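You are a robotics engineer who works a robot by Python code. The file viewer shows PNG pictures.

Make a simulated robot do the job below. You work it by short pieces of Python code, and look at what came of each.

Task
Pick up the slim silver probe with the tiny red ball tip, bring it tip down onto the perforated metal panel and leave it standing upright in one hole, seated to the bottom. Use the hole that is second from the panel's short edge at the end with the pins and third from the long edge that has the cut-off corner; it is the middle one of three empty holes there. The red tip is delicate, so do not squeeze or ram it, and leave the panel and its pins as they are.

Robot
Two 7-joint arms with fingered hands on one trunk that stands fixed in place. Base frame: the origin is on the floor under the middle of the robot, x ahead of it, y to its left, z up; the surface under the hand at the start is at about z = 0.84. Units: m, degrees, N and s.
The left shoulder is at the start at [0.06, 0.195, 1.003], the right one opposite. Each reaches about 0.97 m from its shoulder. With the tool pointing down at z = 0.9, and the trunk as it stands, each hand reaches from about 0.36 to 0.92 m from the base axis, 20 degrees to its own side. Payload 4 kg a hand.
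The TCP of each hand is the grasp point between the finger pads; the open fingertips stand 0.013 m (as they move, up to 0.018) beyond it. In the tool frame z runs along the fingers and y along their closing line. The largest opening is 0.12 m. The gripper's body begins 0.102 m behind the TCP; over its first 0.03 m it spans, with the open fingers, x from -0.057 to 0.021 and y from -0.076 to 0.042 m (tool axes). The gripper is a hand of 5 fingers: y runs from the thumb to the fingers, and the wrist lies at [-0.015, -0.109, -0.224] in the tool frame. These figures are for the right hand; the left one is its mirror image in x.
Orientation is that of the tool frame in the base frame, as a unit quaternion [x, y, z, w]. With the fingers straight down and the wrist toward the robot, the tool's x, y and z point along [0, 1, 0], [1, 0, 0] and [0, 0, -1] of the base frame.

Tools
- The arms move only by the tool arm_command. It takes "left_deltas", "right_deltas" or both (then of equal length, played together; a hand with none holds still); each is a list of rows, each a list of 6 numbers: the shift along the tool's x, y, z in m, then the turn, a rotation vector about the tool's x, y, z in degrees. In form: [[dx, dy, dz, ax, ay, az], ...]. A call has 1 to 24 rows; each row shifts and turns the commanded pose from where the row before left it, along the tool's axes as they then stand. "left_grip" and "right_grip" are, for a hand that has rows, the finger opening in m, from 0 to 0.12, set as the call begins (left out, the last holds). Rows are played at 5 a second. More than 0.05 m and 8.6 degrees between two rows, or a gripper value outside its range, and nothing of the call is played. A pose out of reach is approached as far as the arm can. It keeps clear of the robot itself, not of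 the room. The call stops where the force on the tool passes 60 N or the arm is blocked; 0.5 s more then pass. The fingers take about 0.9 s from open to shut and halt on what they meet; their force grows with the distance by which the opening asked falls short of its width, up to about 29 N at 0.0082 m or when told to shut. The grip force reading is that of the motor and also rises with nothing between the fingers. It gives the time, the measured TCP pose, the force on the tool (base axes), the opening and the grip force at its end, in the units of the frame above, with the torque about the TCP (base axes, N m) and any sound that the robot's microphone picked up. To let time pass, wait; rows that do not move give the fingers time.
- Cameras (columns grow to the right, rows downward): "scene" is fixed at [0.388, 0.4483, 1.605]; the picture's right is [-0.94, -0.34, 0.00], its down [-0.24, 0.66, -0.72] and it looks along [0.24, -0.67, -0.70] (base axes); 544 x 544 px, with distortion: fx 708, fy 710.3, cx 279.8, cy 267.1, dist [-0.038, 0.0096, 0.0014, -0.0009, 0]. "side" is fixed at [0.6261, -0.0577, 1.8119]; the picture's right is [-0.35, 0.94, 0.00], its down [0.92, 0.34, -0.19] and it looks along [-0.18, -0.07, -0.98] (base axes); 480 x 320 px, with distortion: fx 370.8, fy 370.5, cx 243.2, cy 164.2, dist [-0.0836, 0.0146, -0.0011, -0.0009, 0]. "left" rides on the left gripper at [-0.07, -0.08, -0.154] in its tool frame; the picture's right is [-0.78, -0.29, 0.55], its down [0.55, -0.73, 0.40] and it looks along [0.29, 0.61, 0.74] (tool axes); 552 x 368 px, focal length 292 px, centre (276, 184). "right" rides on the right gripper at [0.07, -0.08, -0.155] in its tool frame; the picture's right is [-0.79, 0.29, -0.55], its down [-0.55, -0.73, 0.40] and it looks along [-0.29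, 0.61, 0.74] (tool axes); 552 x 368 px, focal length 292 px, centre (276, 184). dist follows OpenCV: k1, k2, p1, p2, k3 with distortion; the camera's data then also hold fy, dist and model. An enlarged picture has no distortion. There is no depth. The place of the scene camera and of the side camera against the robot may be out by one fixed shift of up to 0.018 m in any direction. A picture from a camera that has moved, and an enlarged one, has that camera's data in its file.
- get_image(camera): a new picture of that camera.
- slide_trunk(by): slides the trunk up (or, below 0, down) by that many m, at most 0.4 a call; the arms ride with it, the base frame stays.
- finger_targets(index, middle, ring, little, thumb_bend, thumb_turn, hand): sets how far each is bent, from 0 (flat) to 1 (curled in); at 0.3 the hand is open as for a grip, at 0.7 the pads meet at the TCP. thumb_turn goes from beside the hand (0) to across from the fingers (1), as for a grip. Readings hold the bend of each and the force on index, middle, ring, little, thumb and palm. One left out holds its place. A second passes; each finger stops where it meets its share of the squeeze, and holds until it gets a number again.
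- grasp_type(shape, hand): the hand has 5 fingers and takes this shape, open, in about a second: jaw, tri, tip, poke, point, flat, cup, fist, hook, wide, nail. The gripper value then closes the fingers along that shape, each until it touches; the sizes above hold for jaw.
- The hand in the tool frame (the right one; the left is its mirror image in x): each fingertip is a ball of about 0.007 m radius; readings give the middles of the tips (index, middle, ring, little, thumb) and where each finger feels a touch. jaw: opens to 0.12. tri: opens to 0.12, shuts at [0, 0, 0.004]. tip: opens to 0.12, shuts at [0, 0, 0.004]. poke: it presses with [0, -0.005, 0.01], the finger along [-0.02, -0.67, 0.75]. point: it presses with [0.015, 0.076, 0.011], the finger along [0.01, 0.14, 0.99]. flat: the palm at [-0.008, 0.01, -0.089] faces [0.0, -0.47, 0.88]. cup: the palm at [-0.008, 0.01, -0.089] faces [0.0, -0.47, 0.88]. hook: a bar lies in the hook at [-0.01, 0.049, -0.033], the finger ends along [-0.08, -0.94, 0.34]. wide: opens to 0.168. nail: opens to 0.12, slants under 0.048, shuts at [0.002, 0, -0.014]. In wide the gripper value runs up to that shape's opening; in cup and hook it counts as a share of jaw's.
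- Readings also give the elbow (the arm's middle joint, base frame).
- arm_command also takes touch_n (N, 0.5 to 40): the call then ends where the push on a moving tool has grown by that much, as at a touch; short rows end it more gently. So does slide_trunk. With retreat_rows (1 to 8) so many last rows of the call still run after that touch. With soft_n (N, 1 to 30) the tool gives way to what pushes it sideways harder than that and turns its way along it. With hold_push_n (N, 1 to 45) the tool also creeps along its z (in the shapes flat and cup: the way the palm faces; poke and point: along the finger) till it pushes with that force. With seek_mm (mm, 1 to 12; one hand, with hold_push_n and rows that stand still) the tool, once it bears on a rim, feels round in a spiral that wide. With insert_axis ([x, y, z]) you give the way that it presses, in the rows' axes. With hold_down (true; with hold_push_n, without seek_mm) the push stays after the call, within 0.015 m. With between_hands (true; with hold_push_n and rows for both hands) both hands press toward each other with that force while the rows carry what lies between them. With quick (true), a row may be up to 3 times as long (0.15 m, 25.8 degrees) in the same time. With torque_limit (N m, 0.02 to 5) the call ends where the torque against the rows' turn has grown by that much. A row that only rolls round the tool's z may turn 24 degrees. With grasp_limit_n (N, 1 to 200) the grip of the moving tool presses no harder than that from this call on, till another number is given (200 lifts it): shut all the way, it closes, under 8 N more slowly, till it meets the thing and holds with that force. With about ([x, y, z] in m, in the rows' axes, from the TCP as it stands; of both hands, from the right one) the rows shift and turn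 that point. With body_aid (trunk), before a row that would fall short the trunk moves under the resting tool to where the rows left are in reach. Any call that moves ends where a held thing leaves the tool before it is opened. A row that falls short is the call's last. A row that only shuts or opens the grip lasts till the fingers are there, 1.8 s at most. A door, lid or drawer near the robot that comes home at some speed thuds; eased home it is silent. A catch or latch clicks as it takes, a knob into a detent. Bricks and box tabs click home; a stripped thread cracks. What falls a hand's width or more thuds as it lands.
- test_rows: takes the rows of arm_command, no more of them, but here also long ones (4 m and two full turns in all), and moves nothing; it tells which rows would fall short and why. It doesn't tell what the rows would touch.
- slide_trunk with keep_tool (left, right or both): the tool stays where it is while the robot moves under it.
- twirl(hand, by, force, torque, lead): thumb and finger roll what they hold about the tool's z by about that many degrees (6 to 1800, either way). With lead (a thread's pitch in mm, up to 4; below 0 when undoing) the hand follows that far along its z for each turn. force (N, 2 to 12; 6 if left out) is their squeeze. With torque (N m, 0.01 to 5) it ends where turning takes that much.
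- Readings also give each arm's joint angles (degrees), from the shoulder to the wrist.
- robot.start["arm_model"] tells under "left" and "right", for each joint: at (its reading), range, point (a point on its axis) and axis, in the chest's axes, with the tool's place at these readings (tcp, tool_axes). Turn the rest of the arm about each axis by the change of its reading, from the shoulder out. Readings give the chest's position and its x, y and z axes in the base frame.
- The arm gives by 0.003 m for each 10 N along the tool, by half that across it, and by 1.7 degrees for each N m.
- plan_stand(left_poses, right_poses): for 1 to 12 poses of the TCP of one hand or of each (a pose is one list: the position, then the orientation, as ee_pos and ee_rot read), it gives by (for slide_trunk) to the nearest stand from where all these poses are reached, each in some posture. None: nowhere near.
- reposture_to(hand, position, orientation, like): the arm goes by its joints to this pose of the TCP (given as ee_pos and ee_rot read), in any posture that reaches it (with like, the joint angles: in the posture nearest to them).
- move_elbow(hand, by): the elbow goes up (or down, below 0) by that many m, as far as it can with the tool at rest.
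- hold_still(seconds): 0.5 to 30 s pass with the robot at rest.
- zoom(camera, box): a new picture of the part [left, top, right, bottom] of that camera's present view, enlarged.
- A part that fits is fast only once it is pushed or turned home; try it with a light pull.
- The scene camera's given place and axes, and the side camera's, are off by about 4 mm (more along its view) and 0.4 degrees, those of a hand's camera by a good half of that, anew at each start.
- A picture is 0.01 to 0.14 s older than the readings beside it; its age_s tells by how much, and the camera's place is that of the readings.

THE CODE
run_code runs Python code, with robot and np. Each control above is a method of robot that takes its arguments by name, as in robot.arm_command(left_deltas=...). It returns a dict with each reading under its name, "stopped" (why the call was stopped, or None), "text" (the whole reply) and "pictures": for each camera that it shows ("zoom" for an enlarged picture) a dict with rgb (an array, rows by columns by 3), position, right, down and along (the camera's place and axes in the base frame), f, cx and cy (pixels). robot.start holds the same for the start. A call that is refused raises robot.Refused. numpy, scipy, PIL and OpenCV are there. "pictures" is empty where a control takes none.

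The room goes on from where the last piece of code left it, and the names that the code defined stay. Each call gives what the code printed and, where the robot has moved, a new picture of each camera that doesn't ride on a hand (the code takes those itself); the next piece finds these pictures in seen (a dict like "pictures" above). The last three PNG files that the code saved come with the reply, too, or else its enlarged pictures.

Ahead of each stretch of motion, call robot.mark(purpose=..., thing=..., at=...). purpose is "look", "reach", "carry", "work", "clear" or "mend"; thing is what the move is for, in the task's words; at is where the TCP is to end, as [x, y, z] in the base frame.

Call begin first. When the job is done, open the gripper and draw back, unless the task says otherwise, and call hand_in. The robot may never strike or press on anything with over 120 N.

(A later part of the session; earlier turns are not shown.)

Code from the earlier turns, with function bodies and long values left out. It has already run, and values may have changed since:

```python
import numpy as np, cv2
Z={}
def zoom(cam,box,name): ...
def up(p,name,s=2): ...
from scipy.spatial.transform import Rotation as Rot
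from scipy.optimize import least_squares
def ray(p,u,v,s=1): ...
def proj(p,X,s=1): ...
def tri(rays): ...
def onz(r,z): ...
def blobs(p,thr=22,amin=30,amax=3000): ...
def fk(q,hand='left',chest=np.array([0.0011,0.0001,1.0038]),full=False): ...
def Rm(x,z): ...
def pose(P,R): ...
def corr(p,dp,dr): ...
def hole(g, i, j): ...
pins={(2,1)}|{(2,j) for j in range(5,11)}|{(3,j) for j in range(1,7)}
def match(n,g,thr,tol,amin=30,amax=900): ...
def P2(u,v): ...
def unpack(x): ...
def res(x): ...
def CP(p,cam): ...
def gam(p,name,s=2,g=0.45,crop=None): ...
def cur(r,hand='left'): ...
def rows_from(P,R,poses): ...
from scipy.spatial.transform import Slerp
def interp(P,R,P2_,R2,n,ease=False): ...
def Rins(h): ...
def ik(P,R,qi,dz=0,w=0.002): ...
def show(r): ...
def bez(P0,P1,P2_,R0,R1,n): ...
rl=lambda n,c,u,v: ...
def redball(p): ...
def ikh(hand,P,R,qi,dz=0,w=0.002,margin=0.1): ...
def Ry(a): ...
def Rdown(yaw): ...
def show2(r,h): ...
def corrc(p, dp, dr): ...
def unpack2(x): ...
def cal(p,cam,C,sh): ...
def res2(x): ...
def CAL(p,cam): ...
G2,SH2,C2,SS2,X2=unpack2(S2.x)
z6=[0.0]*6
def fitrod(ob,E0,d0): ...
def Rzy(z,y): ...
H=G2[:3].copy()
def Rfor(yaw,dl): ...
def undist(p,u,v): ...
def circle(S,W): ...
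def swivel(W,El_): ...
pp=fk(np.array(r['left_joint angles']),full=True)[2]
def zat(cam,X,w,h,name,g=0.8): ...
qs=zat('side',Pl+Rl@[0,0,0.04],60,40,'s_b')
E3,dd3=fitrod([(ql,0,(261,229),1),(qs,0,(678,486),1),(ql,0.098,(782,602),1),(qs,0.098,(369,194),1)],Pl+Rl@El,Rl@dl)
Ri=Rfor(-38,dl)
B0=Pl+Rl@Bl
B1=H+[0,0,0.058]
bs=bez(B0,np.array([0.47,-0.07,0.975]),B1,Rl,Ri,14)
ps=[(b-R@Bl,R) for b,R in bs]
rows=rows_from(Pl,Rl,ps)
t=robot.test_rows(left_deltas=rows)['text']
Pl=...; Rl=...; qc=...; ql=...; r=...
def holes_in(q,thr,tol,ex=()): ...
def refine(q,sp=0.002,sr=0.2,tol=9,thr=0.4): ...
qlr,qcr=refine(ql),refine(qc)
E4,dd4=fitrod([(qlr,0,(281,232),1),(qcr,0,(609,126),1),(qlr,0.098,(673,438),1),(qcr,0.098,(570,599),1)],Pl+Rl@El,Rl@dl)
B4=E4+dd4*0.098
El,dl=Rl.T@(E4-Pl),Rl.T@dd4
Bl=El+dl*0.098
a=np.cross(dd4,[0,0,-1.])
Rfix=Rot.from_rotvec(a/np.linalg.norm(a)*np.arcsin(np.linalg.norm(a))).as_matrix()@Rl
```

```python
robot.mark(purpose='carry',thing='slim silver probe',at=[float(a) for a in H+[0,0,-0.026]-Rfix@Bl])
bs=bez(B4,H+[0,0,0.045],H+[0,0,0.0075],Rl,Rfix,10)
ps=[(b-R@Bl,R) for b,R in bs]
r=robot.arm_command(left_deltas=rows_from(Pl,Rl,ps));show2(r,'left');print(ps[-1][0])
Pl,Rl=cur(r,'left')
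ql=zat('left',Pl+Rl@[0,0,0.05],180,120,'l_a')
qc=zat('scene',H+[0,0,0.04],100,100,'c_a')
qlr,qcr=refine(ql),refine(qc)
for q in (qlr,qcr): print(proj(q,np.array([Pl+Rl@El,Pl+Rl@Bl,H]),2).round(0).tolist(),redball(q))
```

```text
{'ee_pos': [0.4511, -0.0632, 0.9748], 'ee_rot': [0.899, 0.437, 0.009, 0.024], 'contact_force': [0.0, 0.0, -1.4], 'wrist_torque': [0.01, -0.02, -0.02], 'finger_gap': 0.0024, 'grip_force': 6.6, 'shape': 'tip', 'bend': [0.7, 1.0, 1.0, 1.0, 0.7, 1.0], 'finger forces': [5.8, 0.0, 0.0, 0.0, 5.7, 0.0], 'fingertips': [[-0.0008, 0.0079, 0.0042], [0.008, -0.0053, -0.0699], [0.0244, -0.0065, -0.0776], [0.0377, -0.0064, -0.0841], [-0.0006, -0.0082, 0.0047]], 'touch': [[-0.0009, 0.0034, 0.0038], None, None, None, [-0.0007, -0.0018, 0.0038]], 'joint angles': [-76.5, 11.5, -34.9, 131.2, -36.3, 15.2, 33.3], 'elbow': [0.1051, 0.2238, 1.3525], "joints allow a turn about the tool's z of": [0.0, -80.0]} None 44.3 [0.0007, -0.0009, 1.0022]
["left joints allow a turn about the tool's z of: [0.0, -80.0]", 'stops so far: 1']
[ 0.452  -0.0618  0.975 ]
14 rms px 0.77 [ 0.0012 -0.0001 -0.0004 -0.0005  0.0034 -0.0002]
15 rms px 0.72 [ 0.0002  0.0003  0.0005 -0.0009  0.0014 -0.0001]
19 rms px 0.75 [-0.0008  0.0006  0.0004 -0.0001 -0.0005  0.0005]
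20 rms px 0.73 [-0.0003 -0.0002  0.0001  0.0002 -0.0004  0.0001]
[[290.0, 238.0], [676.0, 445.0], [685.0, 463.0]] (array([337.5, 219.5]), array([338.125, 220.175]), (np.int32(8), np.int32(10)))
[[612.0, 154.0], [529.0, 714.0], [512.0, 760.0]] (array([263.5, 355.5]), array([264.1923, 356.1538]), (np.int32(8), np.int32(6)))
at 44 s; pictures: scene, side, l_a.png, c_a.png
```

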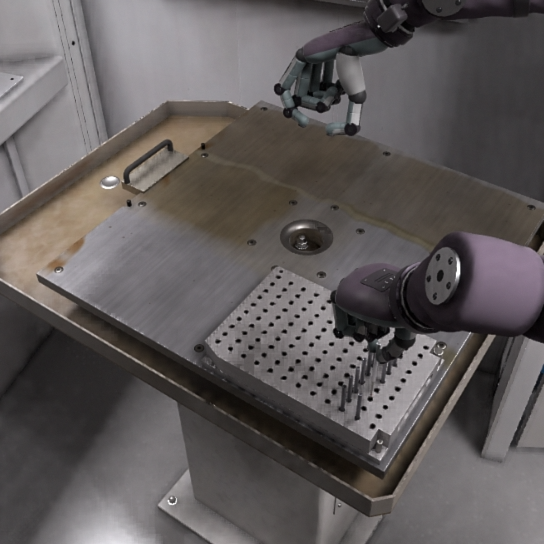

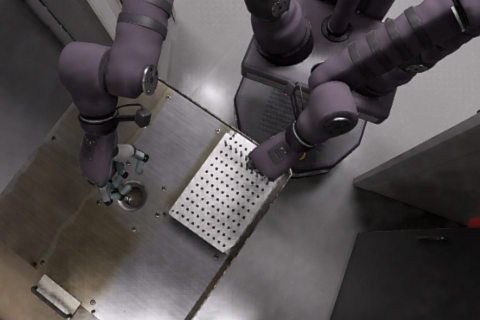

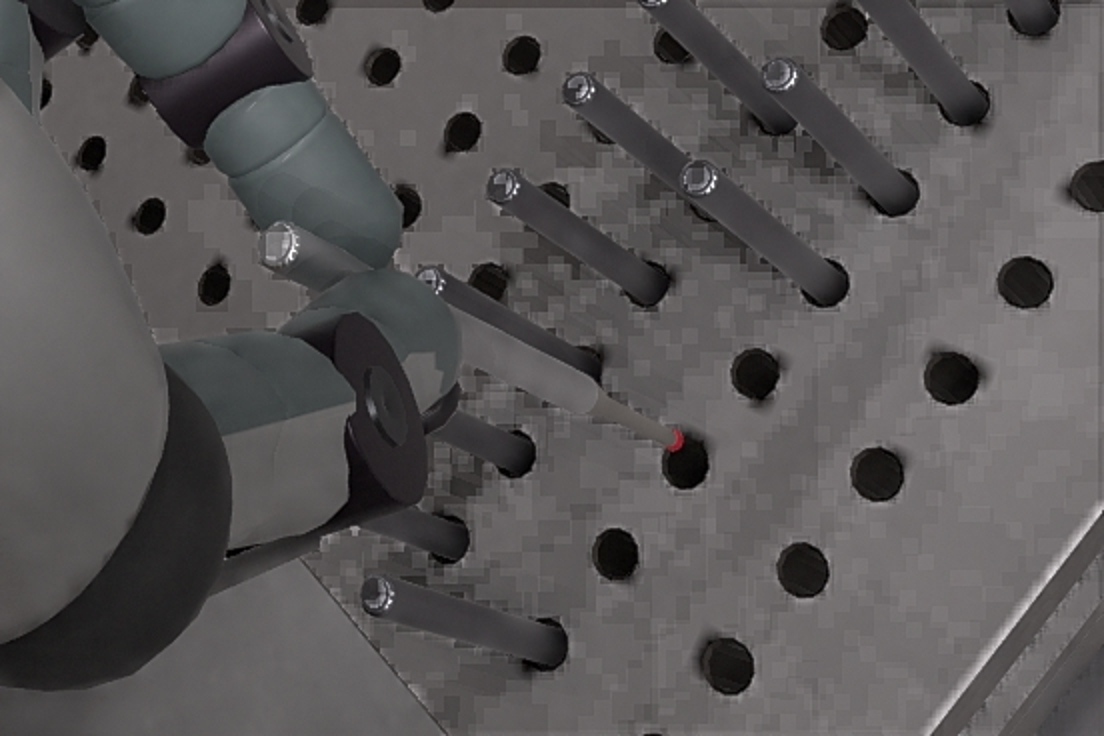

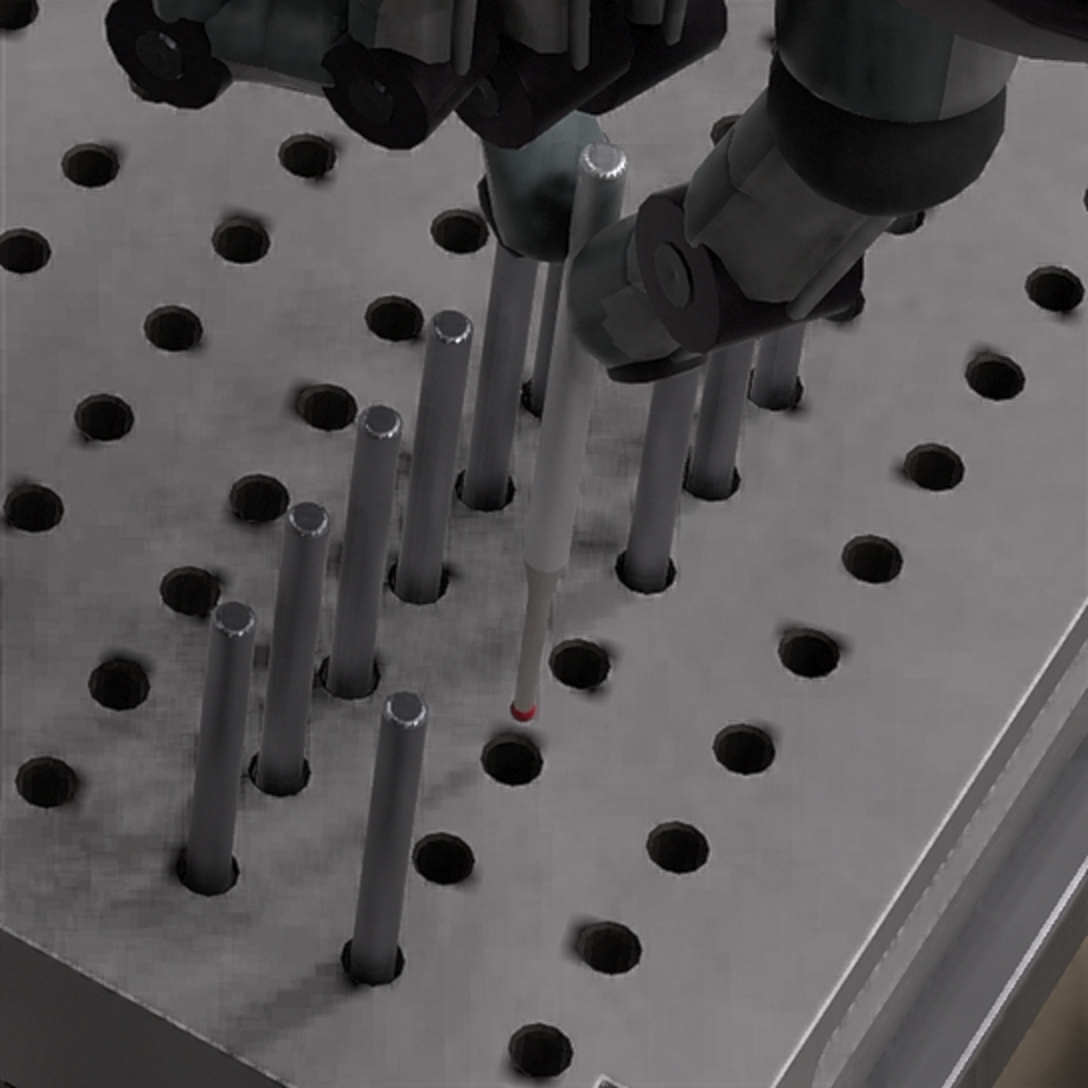

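```python
E5,dd5=fitrod([(qlr,0,(277,245),1),(qcr,0,(603,160),1),(qlr,0.098,(672,439),1),(qcr,0.098,(524,710),1)],Pl+Rl@El,Rl@dl)
B5=E5+dd5*0.098
Hl,e=tri([ray(qlr,685,464,2),ray(qcr,512,761,2)]);print('hole',Hl-H,e)
print('ball-hole',B5-H,'dir',dd5,np.degrees(np.arccos(-dd5[2])))
El,dl=Rl.T@(E5-Pl),Rl.T@dd5;Bl=El+dl*0.098;print('left frame',El,dl,Bl)
# pin tops, for finger clearance
print(tri([ray(qlr,377,594,2),ray(qcr,405,708,2)])[0]-H, tri([ray(qlr,503,185,2),ray(qcr,451,327,2)])[0]-H)
print(Pl+np.array(r['left_fingertips'])[[0,4]]@Rl.T-H)
```

```text
res mm [ 0.12  0.04 -0.1  -0.01 -0.01  0.14 -0.01 -0.17  0.  ]
hole [-0.      0.0001  0.    ] [0.0, 0.0]
ball-hole [-0.0002 -0.0019  0.0074] dir [-0.0011 -0.0172 -0.9999] 0.9892963272261706
left frame [ 0.0013  0.0014 -0.0106] [-0.0094 -0.0413  0.9991] [ 0.0004 -0.0026  0.0873]
[0.0079 0.0309 0.0469] [ 0.0165 -0.0205  0.0468]
[[ 0.0042 -0.0064  0.0909]
 [-0.0083  0.0037  0.0896]]
at 44 s; pictures: none, as the robot has not moved
```

```python
def plumb(d,R):
    a=np.cross(d,[0,0,-1.]);return Rot.from_rotvec(a/np.linalg.norm(a)*np.arcsin(np.linalg.norm(a))).as_matrix()@R
Rfix=plumb(dd5,Rl)
bs=bez(B5,H+[0,0,0.0065],H+[0,0,0.003],Rl,Rfix,4)
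ps=[(b-R@Bl,R) for b,R in bs]
r=robot.arm_command(left_deltas=rows_from(Pl,Rl,ps)+[z6]*2);show2(r,'left');print(ps[-1][0])
Pl,Rl=cur(r,'left')
ql=zat('left',Pl+Rl@[0,0,0.05],180,120,'l_a')
qc=zat('scene',H+[0,0,0.04],100,100,'c_a')
qlr,qcr=refine(ql),refine(qc)
for q in (qlr,qcr): print(proj(q,np.array([Pl+Rl@El,Pl+Rl@Bl,H]),2).round(0).tolist(),redball(q))
```

```text
{'ee_pos': [0.4534, -0.0609, 0.9699], 'ee_rot': [0.899, 0.437, 0.016, 0.016], 'contact_force': [-0.1, -0.6, 0.3], 'mean force': [0.31, -0.29, -0.36], 'wrist_torque': [-0.05, -0.01, 0.02], 'finger_gap': 0.0003, 'grip_force': 6.4, 'shape': 'tip', 'bend': [0.69, 1.0, 1.0, 1.0, 0.7, 1.0], 'finger forces': [5.0, 0.0, 0.0, 0.1, 5.0, 0.0], 'fingertips': [[0.0005, 0.0078, 0.0055], [0.008, -0.0053, -0.0699], [0.0244, -0.0065, -0.0776], [0.0377, -0.0064, -0.0841], [-0.0013, -0.0061, 0.0037]], 'touch': [[-0.0001, 0.0029, 0.0049], None, None, None, [-0.0002, -0.0011, 0.0041]], 'joint angles': [-77.4, 12.3, -35.8, 131.4, -37.6, 15.2, 34.3], 'elbow': [0.1041, 0.22, 1.3512], "joints allow a turn about the tool's z of": [0.0, -70.0]} None 46.0 [0.0007, -0.001, 1.0022]
["left joints allow a turn about the tool's z of: [0.0, -70.0]", 'stops so far: 1']
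[ 0.4512 -0.0628  0.9704]
13 rms px 0.76 [ 0.0012 -0.0002 -0.0002 -0.0021  0.0001  0.0002]
14 rms px 0.72 [ 0.0001  0.0001 -0.     -0.0003  0.0003 -0.0001]
17 rms px 0.75 [-0.0003  0.0002  0.0005  0.0003 -0.0001  0.0001]
19 rms px 0.71 [-0.0005 -0.      0.0002  0.0001 -0.0004  0.0004]
[[278.0, 255.0], [678.0, 446.0], [708.0, 443.0]] (array([351.5, 237. ]), array([352.2333, 237.5333]), (np.int32(6), np.int32(9)))
[[572.0, 200.0], [487.0, 756.0], [512.0, 760.0]] (array([263.5, 393. ]), array([263.7895, 392.8421]), (np.int32(6), np.int32(5)))
at 46 s; pictures: scene, side, l_a.png, c_a.png
```

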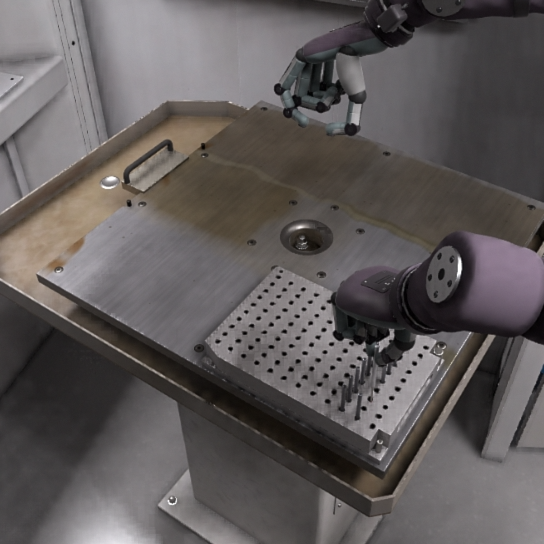

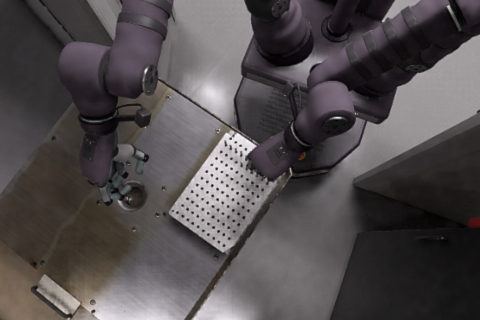

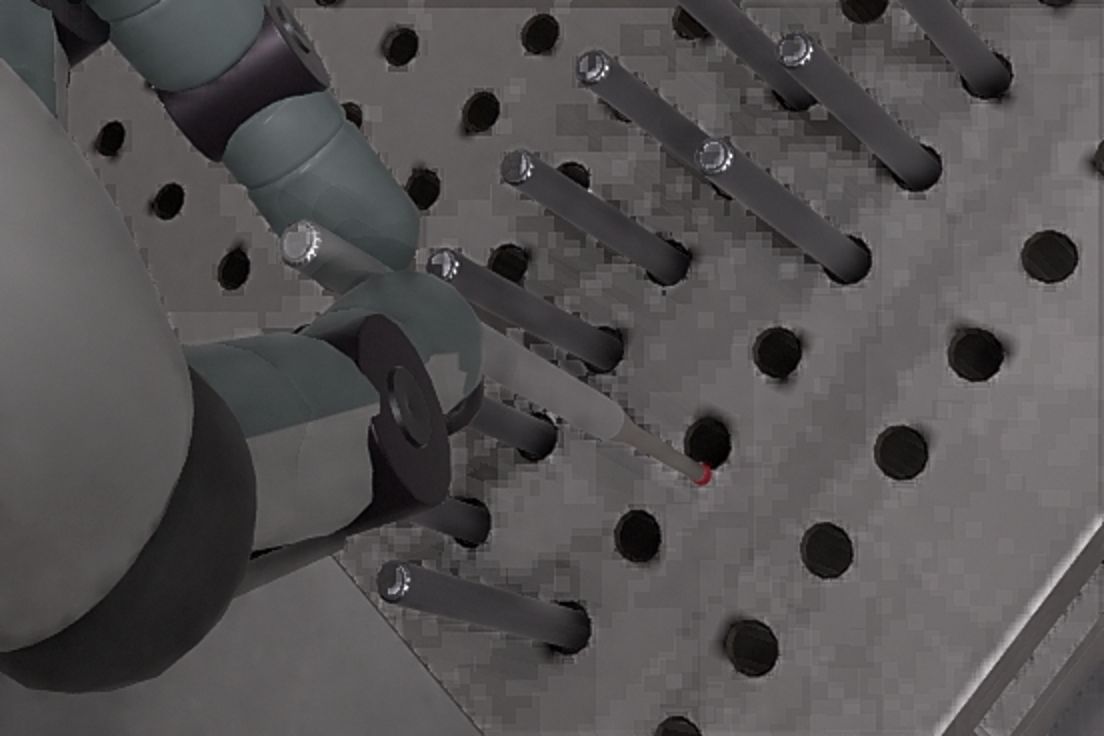

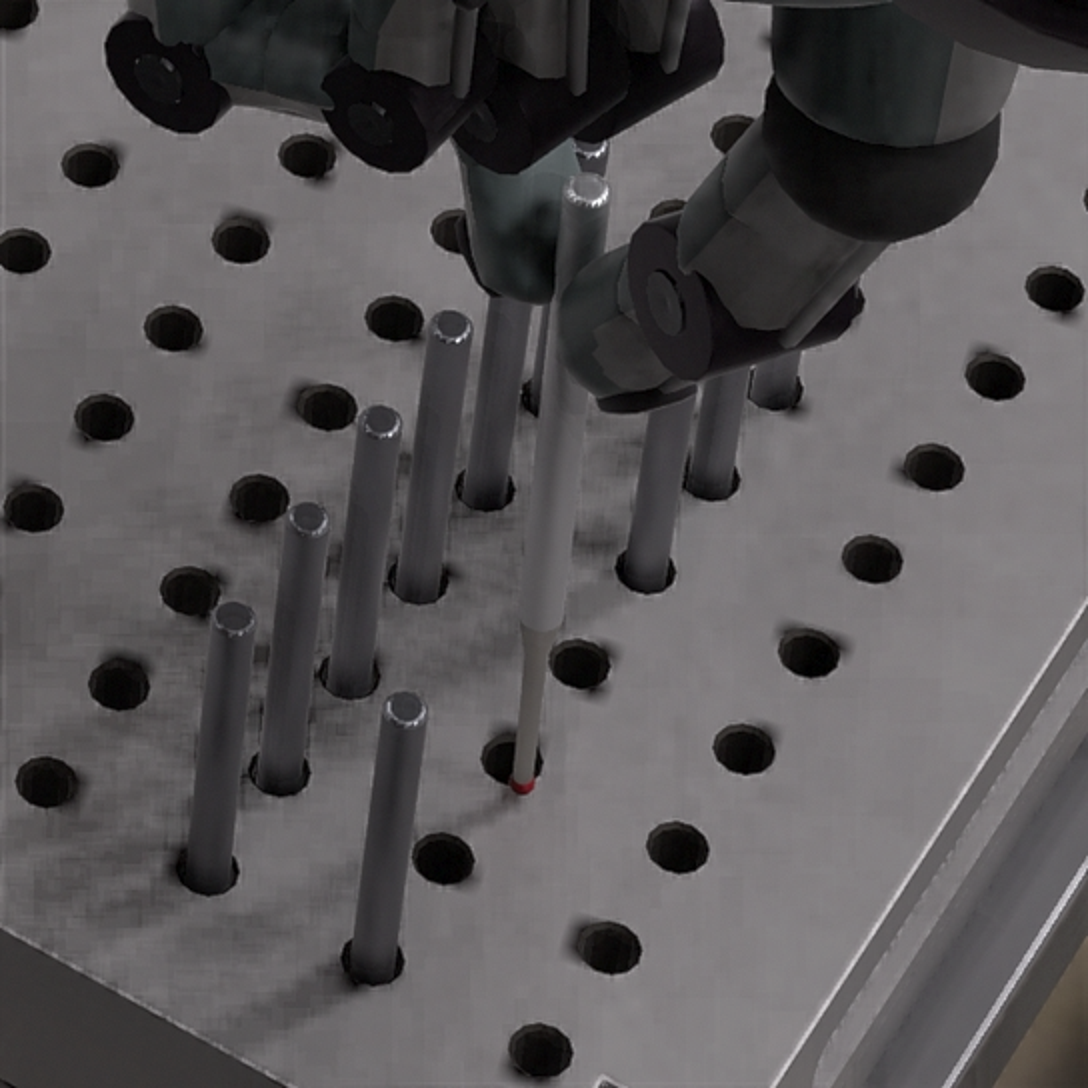

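```python
E5,dd5=fitrod([(qlr,0,(299,243),1),(qcr,0,(587,190),1),(qlr,0.098,(701,474),1),(qcr,0.098,(523,784),1)],Pl+Rl@El,Rl@dl)
B5=E5+dd5*0.098
print('ball-hole',B5-H,'top',E5-H,'dir',dd5,np.degrees(np.arccos(-dd5[2])))
El,dl=Rl.T@(E5-Pl),Rl.T@dd5;Bl=El+dl*0.098;print('left frame',El,dl,Bl)
qc2=zat('scene',H,30,30,'c_z');ql2=zat('left',H,48,32,'l_z')
print(r['text'])
```

```text
res mm [-0.04 -0.12  0.04  0.14  0.09  0.16 -0.1  -0.17  0.  ]
ball-hole [-0.002   0.0041  0.0022] top [ 0.0009 -0.0001  0.1001] dir [-0.0303  0.0436 -0.9986] 3.041570586887861
left frame [-0.001   0.0017 -0.0102] [ 0.0008 -0.0934  0.9956] [-0.0009 -0.0074  0.0874]
time: 46.0
left_ee_pos: [0.4534, -0.0609, 0.9699]
left_ee_rot: [0.899, 0.437, 0.016, 0.016]
left_contact_force: [-0.1, -0.6, 0.3]
left_mean force: [0.31, -0.29, -0.36]
left_wrist_torque: [-0.05, -0.01, 0.02]
left_finger_gap: 0.0003
left_grip_force: 6.4
left_shape: tip
left_bend: [0.69, 1.0, 1.0, 1.0, 0.7, 1.0]
left_finger forces: [5.0, 0.0, 0.0, 0.1, 5.0, 0.0]
left_fingertips: [[0.0005, 0.0078, 0.0055], [0.008, -0.0053, -0.0699], [0.0244, -0.0065, -0.0776], [0.0377, -0.0064, -0.0841], [-0.0013, -0.0061, 0.0037]]
left_touch: [[-0.0001, 0.0029, 0.0049], -, -, -, [-0.0002, -0.0011, 0.0041]]
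left_joint angles: [-77.4, 12.3, -35.8, 131.4, -37.6, 15.2, 34.3]
left_elbow: [0.1041, 0.22, 1.3512]
right_ee_pos: [0.6007, -0.2803, 1.0896]
right_ee_rot: [0.754, 0.632, 0.138, -0.109]
right_contact_force: [0.4, -0.2, 0.0]
right_mean force: [0.08, -0.14, 0.14]
right_wrist_torque: [0.0, -0.01, -0.03]
right_finger_gap: 0.0249
right_grip_force: 0.0
right_shape: nail
right_bend: [0.7, 0.93, 0.95, 0.96, 0.5, 1.0]
right_finger forces: [0.1, 0.1, 0.0, 0.1, 0.0, 0.0]
right_fingertips: [[0.0005, 0.0196, -0.0129], [-0.0093, -0.0084, -0.0559], [-0.0243, -0.0097, -0.0658], [-0.0379, -0.0113, -0.0734], [-0.0009, -0.0203, -0.0141]]
right_joint angles: [33.0, 3.1, 36.7, 99.5, -15.4, 38.5, 21.1]
right_elbow: [0.1138, -0.3214, 1.3295]
left joints allow a turn about the tool's z of: [0.0, -70.0]
trunk travel left (down, up): [-0.424, 0.166]
chest position: [0.0007, -0.001, 1.0022]
chest axes: [[1.0, 0.0, -0.0012], [0.0, 1.0, 0.0008], [0.0012, -0.0008, 1.0]]
stops so far: 1
at 46 s; pictures: c_z.png, l_z.png
```

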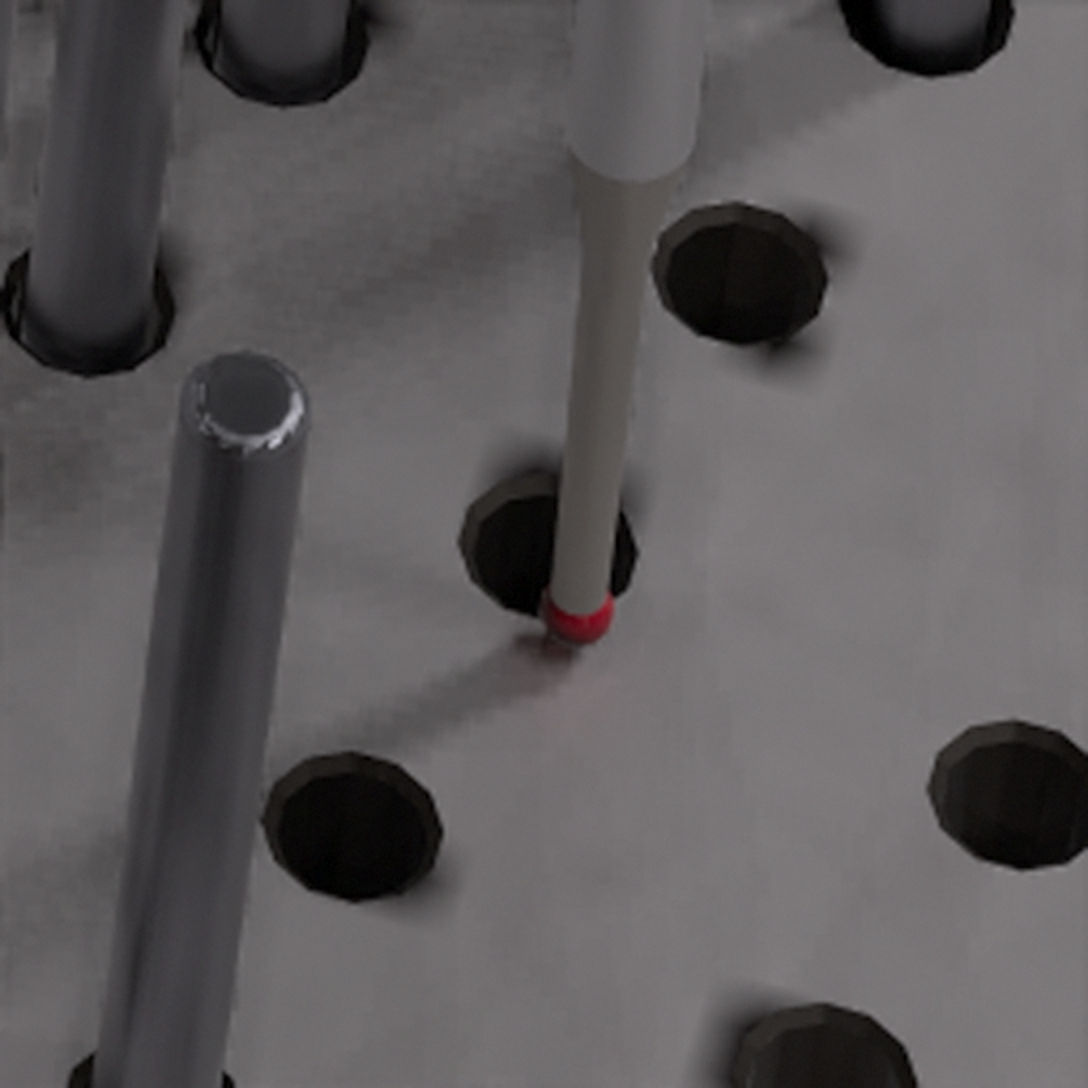

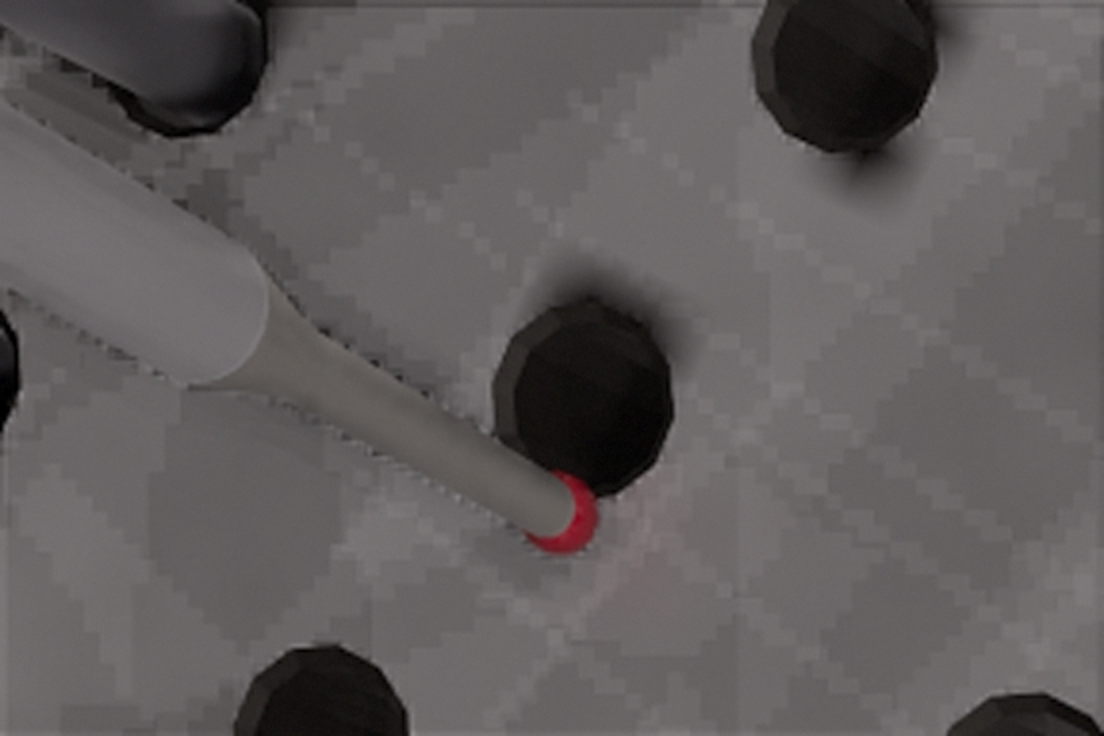

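```python
def part(R0,R1,t): return Slerp([0,1],Rot.from_matrix([R0,R1]))(t).as_matrix()
Rfix=part(Rl,plumb(dd5,Rl),0.6)
bs=bez(B5,(B5+H)/2*[1,1,0]+[0,0,H[2]+0.004],H+[0,0,0.0032],Rl,Rfix,4)
ps=[(b-R@Bl,R) for b,R in bs]
r=robot.arm_command(left_deltas=rows_from(Pl,Rl,ps));show2(r,'left');print(ps[-1][0])
def topend(q,guess,rad=0.0024):
    return guess
def ballfit(q,guess):
    # fit the ball's outer red rim with its known radius
    a=q['rgb'].astype(float);m=((a[...,0]-a[...,1])>28)&(a[...,0]>1.5*a[...,1])
    ys,xs=np.nonzero(m);uv=proj(q,guess);k=np.hypot(xs-uv[0],ys-uv[1])<120;xs,ys=xs[k],ys[k]
    if len(xs)<10: return None
    rp=0.0015*q['f']/((guess-q['position'])@q['along'])
    ax=proj(q,guess+[0,0,-0.002])-uv;ax/=np.linalg.norm(ax);n=np.array([-ax[1],ax[0]])
    P=np.stack([xs,ys],1);s=P@ax;t=P@n
    return ax*(s.max()+0.5-rp)+n*(t.max()+t.min())/2
def holefit(q,ij):
    return None
def measure(tag=''):
    global Pl,Rl
    Pl,Rl=cur(r,'left')
    ql=zat('left',Pl+Rl@[0,0,0.05],180,120,'l_a');qc=zat('scene',H+[0,0,0.04],100,100,'c_a')
    qlr,qcr=refine(ql),refine(qc)
    ql2=zat('left',H,72,48,'l_z');qc2=zat('scene',H,45,45,'c_z')
    for a,b in((ql2,qlr),(qc2,qcr)):
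        for k in('position','right','down','along'): a[k]=b[k]
    ul,uc=ballfit(ql2,H+[0,0,0.002]),ballfit(qc2,H+[0,0,0.002])
    if ul is None or uc is None: print('ball not seen');return qlr,qcr,None
    B,e=tri([ray(ql2,*ul),ray(qc2,*uc)]);print('ball-hole',B-H,e,'in hand',Rl.T@(B-Pl))
    return qlr,qcr,B
qlr,qcr,B6=measure()
```

```text
{'ee_pos': [0.4524, -0.0648, 0.9725], 'ee_rot': [0.899, 0.437, 0.017, 0.03], 'contact_force': [1.2, -0.5, -0.6], 'wrist_torque': [0.0, 0.0, 0.03], 'finger_gap': 0.0011, 'grip_force': 5.8, 'shape': 'tip', 'bend': [0.69, 1.0, 1.0, 1.0, 0.7, 1.0], 'finger forces': [5.9, 0.0, 0.1, 0.0, 6.0, 0.0], 'fingertips': [[0.0005, 0.0078, 0.0055], [0.008, -0.0053, -0.0699], [0.0244, -0.0065, -0.0776], [0.0377, -0.0064, -0.0841], [-0.0013, -0.0061, 0.0037]], 'touch': [[-0.0008, 0.0025, 0.0032], None, None, None, [-0.001, -0.0017, 0.0039]], 'joint angles': [-80.1, 12.2, -39.0, 132.6, -40.2, 12.7, 37.2], 'elbow': [0.1006, 0.2204, 1.3554], "joints allow a turn about the tool's z of": [0.0, -60.0]} None 47.1 [0.0008, -0.001, 1.0023]
["left joints allow a turn about the tool's z of: [0.0, -60.0]", 'stops so far: 1']
[ 0.4538 -0.0627  0.971 ]
13 rms px 0.64 [ 0.0013 -0.0008 -0.001  -0.0005  0.0005 -0.0005]
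14 rms px 0.62 [ 0.0001 -0.      0.0002  0.0002  0.0007 -0.    ]
20 rms px 0.77 [-0.0006  0.0005  0.0006  0.0001 -0.0003  0.0004]
20 rms px 0.77 [-0.0004  0.      0.0001  0.     -0.0003  0.0002]
ball-hole [-0.0008 -0.0024  0.004 ] [0.0, 0.0] in hand [-0.0006 -0.0064  0.0882]
at 47 s; pictures: scene, side, c_a.png, l_z.png, c_z.png
```

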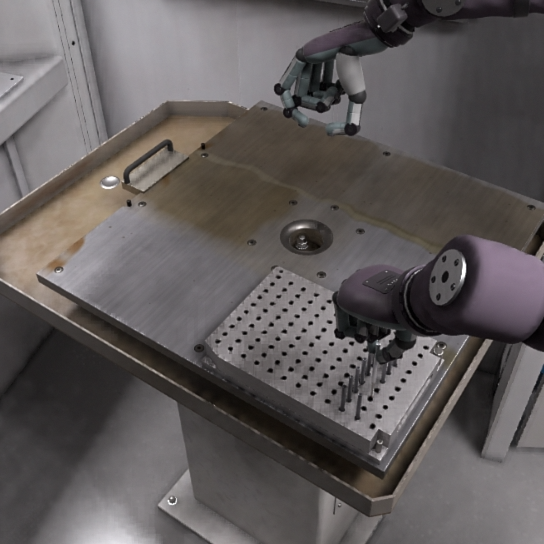

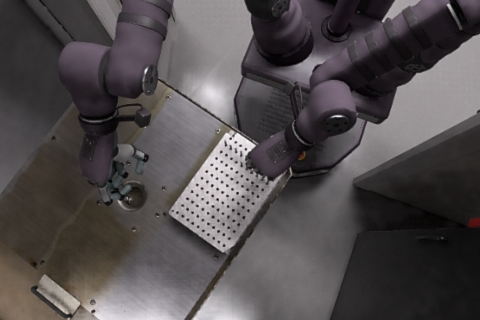

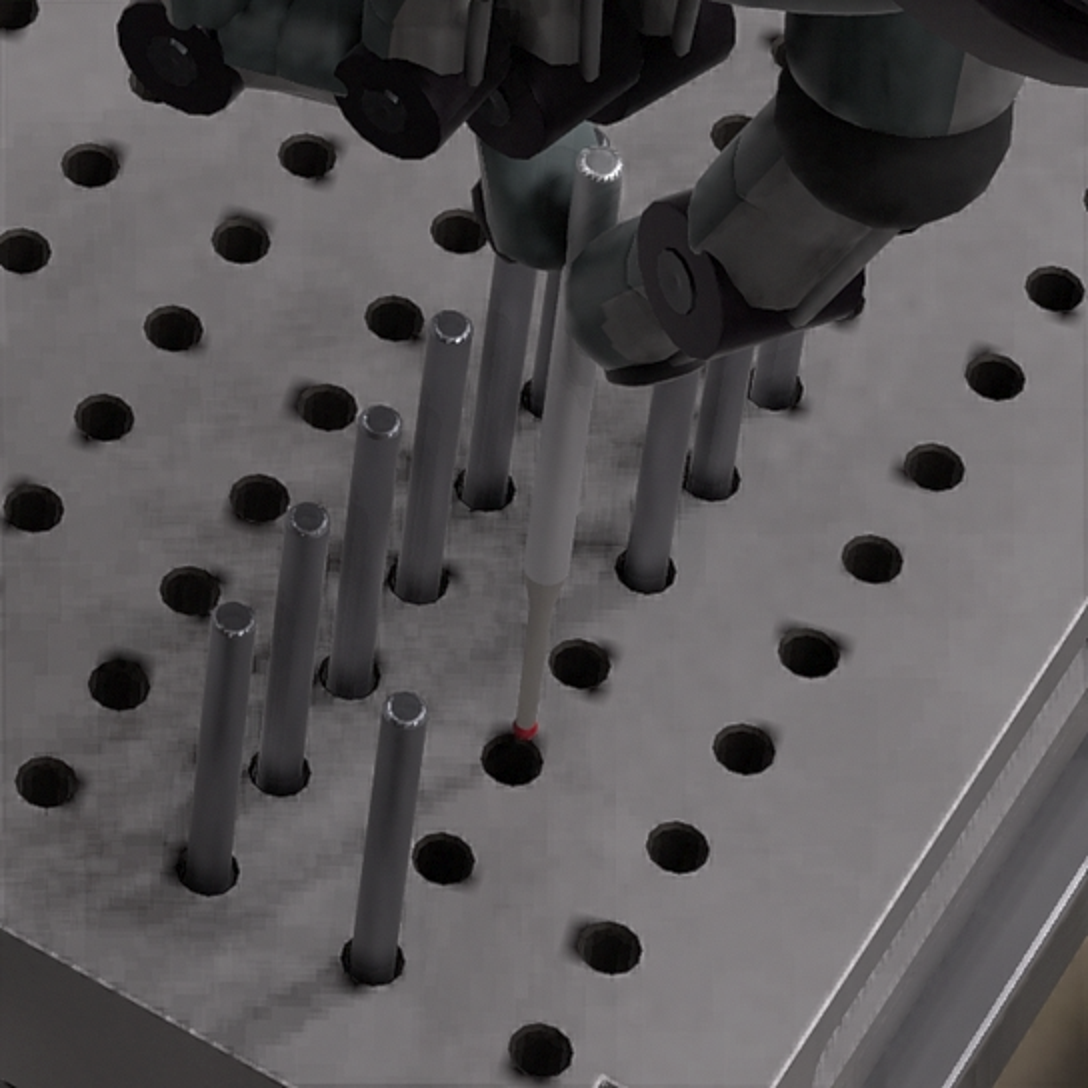

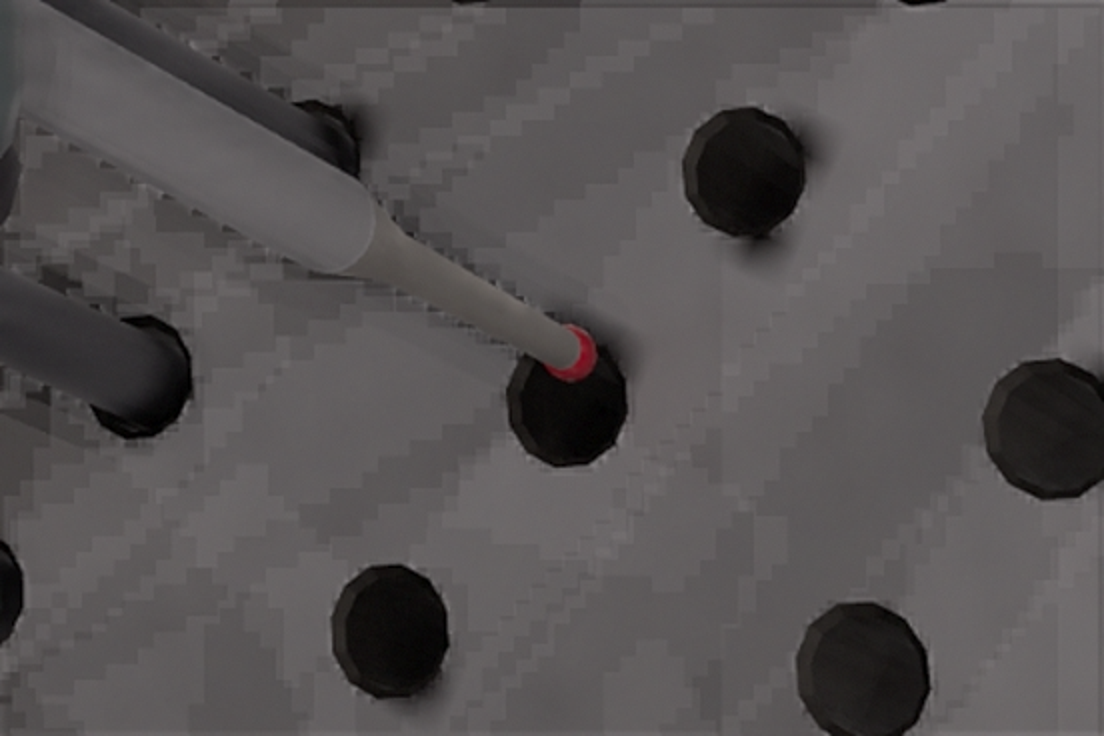

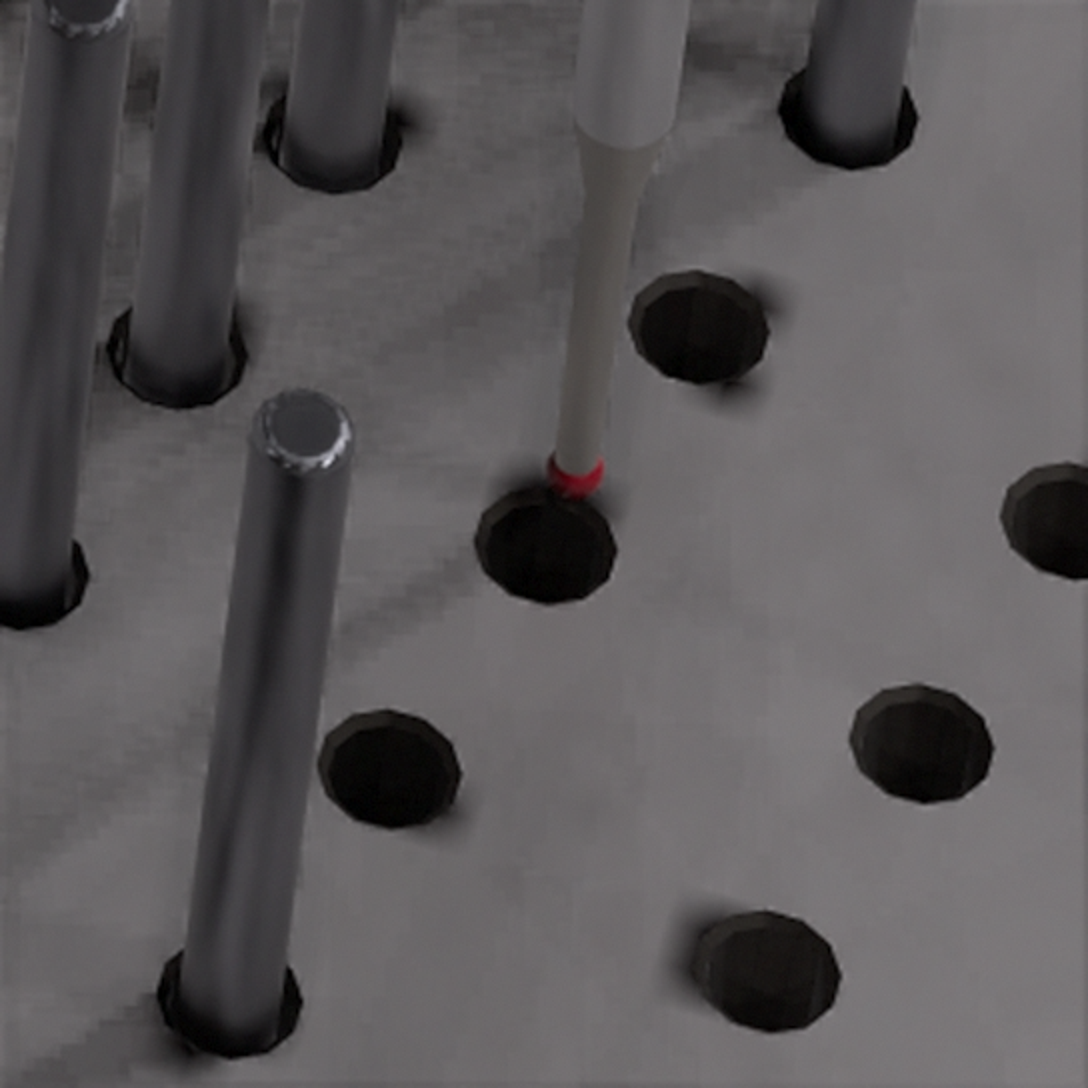

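```python
rr=robot.get_image(camera='left');print(rr['text']);print(rr['pictures']['left']['position'],Z['l_a']['position'],Z['l_z']['position'])
print(Pl+Rl@np.array([-0.07,-0.08,-0.154]))
E6,dd6=fitrod([(qcr,0,(600,161),1),(qcr,0.098,(526,728),1),(qlr,0.098,tuple(proj(qlr,B6,2)),1),(qlr,0,tuple(proj(qlr,Pl+Rl@El,2)),2)],Pl+Rl@El,Rl@dl)
print(E6-H,dd6)
```

```text
taken
[ 0.3376 -0.0641  1.1201] [ 0.3376 -0.0641  1.1201] [ 0.3376 -0.0641  1.1201]
[ 0.3377 -0.0645  1.1203]
res mm [-0.02 -0.11 -0.09 -0.05  0.09  0.06  0.04  0.18 -0.  ]
[ 0.0006 -0.0035  0.1014] [-0.0122  0.0121 -0.9999]
at 47 s; pictures: none, as the robot has not moved
```

```python
def shift(steps,**kw):
    global r
    P,R=cur(r,'left')
    r=robot.arm_command(left_deltas=[[float(a) for a in R.T@np.array(s)]+[0.,0.,0.] if np.any(s) else z6 for s in steps],**kw)
    P2_,_=cur(r,'left');print('moved',P2_-P,'F',r['left_contact_force'],r.get('left_mean force'),'gap',r['left_finger_gap'],r['left_finger forces'],r['stopped'],r['left_elbow'])
    print([l for l in r['text'].split('\n') if not l.startswith(('left','right','chest','time','trunk'))])
shift([[0.0006,0.0013,-0.0003],[0.0004,0.0009,-0.0007]])
qlr,qcr,B6=measure()
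```

```text
moved [ 0.0021  0.0034 -0.0013] F [0.4, 0.1, -0.7] None gap 0.0011 [5.9, 0.0, 0.0, 0.0, 6.0, 0.0] None [0.103, 0.22, 1.3521]
['stops so far: 1']
13 rms px 0.81 [ 0.0008  0.0008 -0.0002  0.0021  0.0011 -0.0003]
14 rms px 0.84 [ 0.0001 -0.      0.0004  0.      0.001   0.0001]
18 rms px 0.74 [-0.0004  0.0001  0.0005  0.0004 -0.0002  0.0001]
19 rms px 0.71 [-0.0001 -0.0002  0.0002  0.0004 -0.0001  0.    ]
ball-hole [ 0.0003 -0.0001  0.0031] [0.0001, 0.0001] in hand [-0.0022 -0.0064  0.0877]
at 48 s; pictures: scene, side, c_a.png, l_z.png, c_z.png
```

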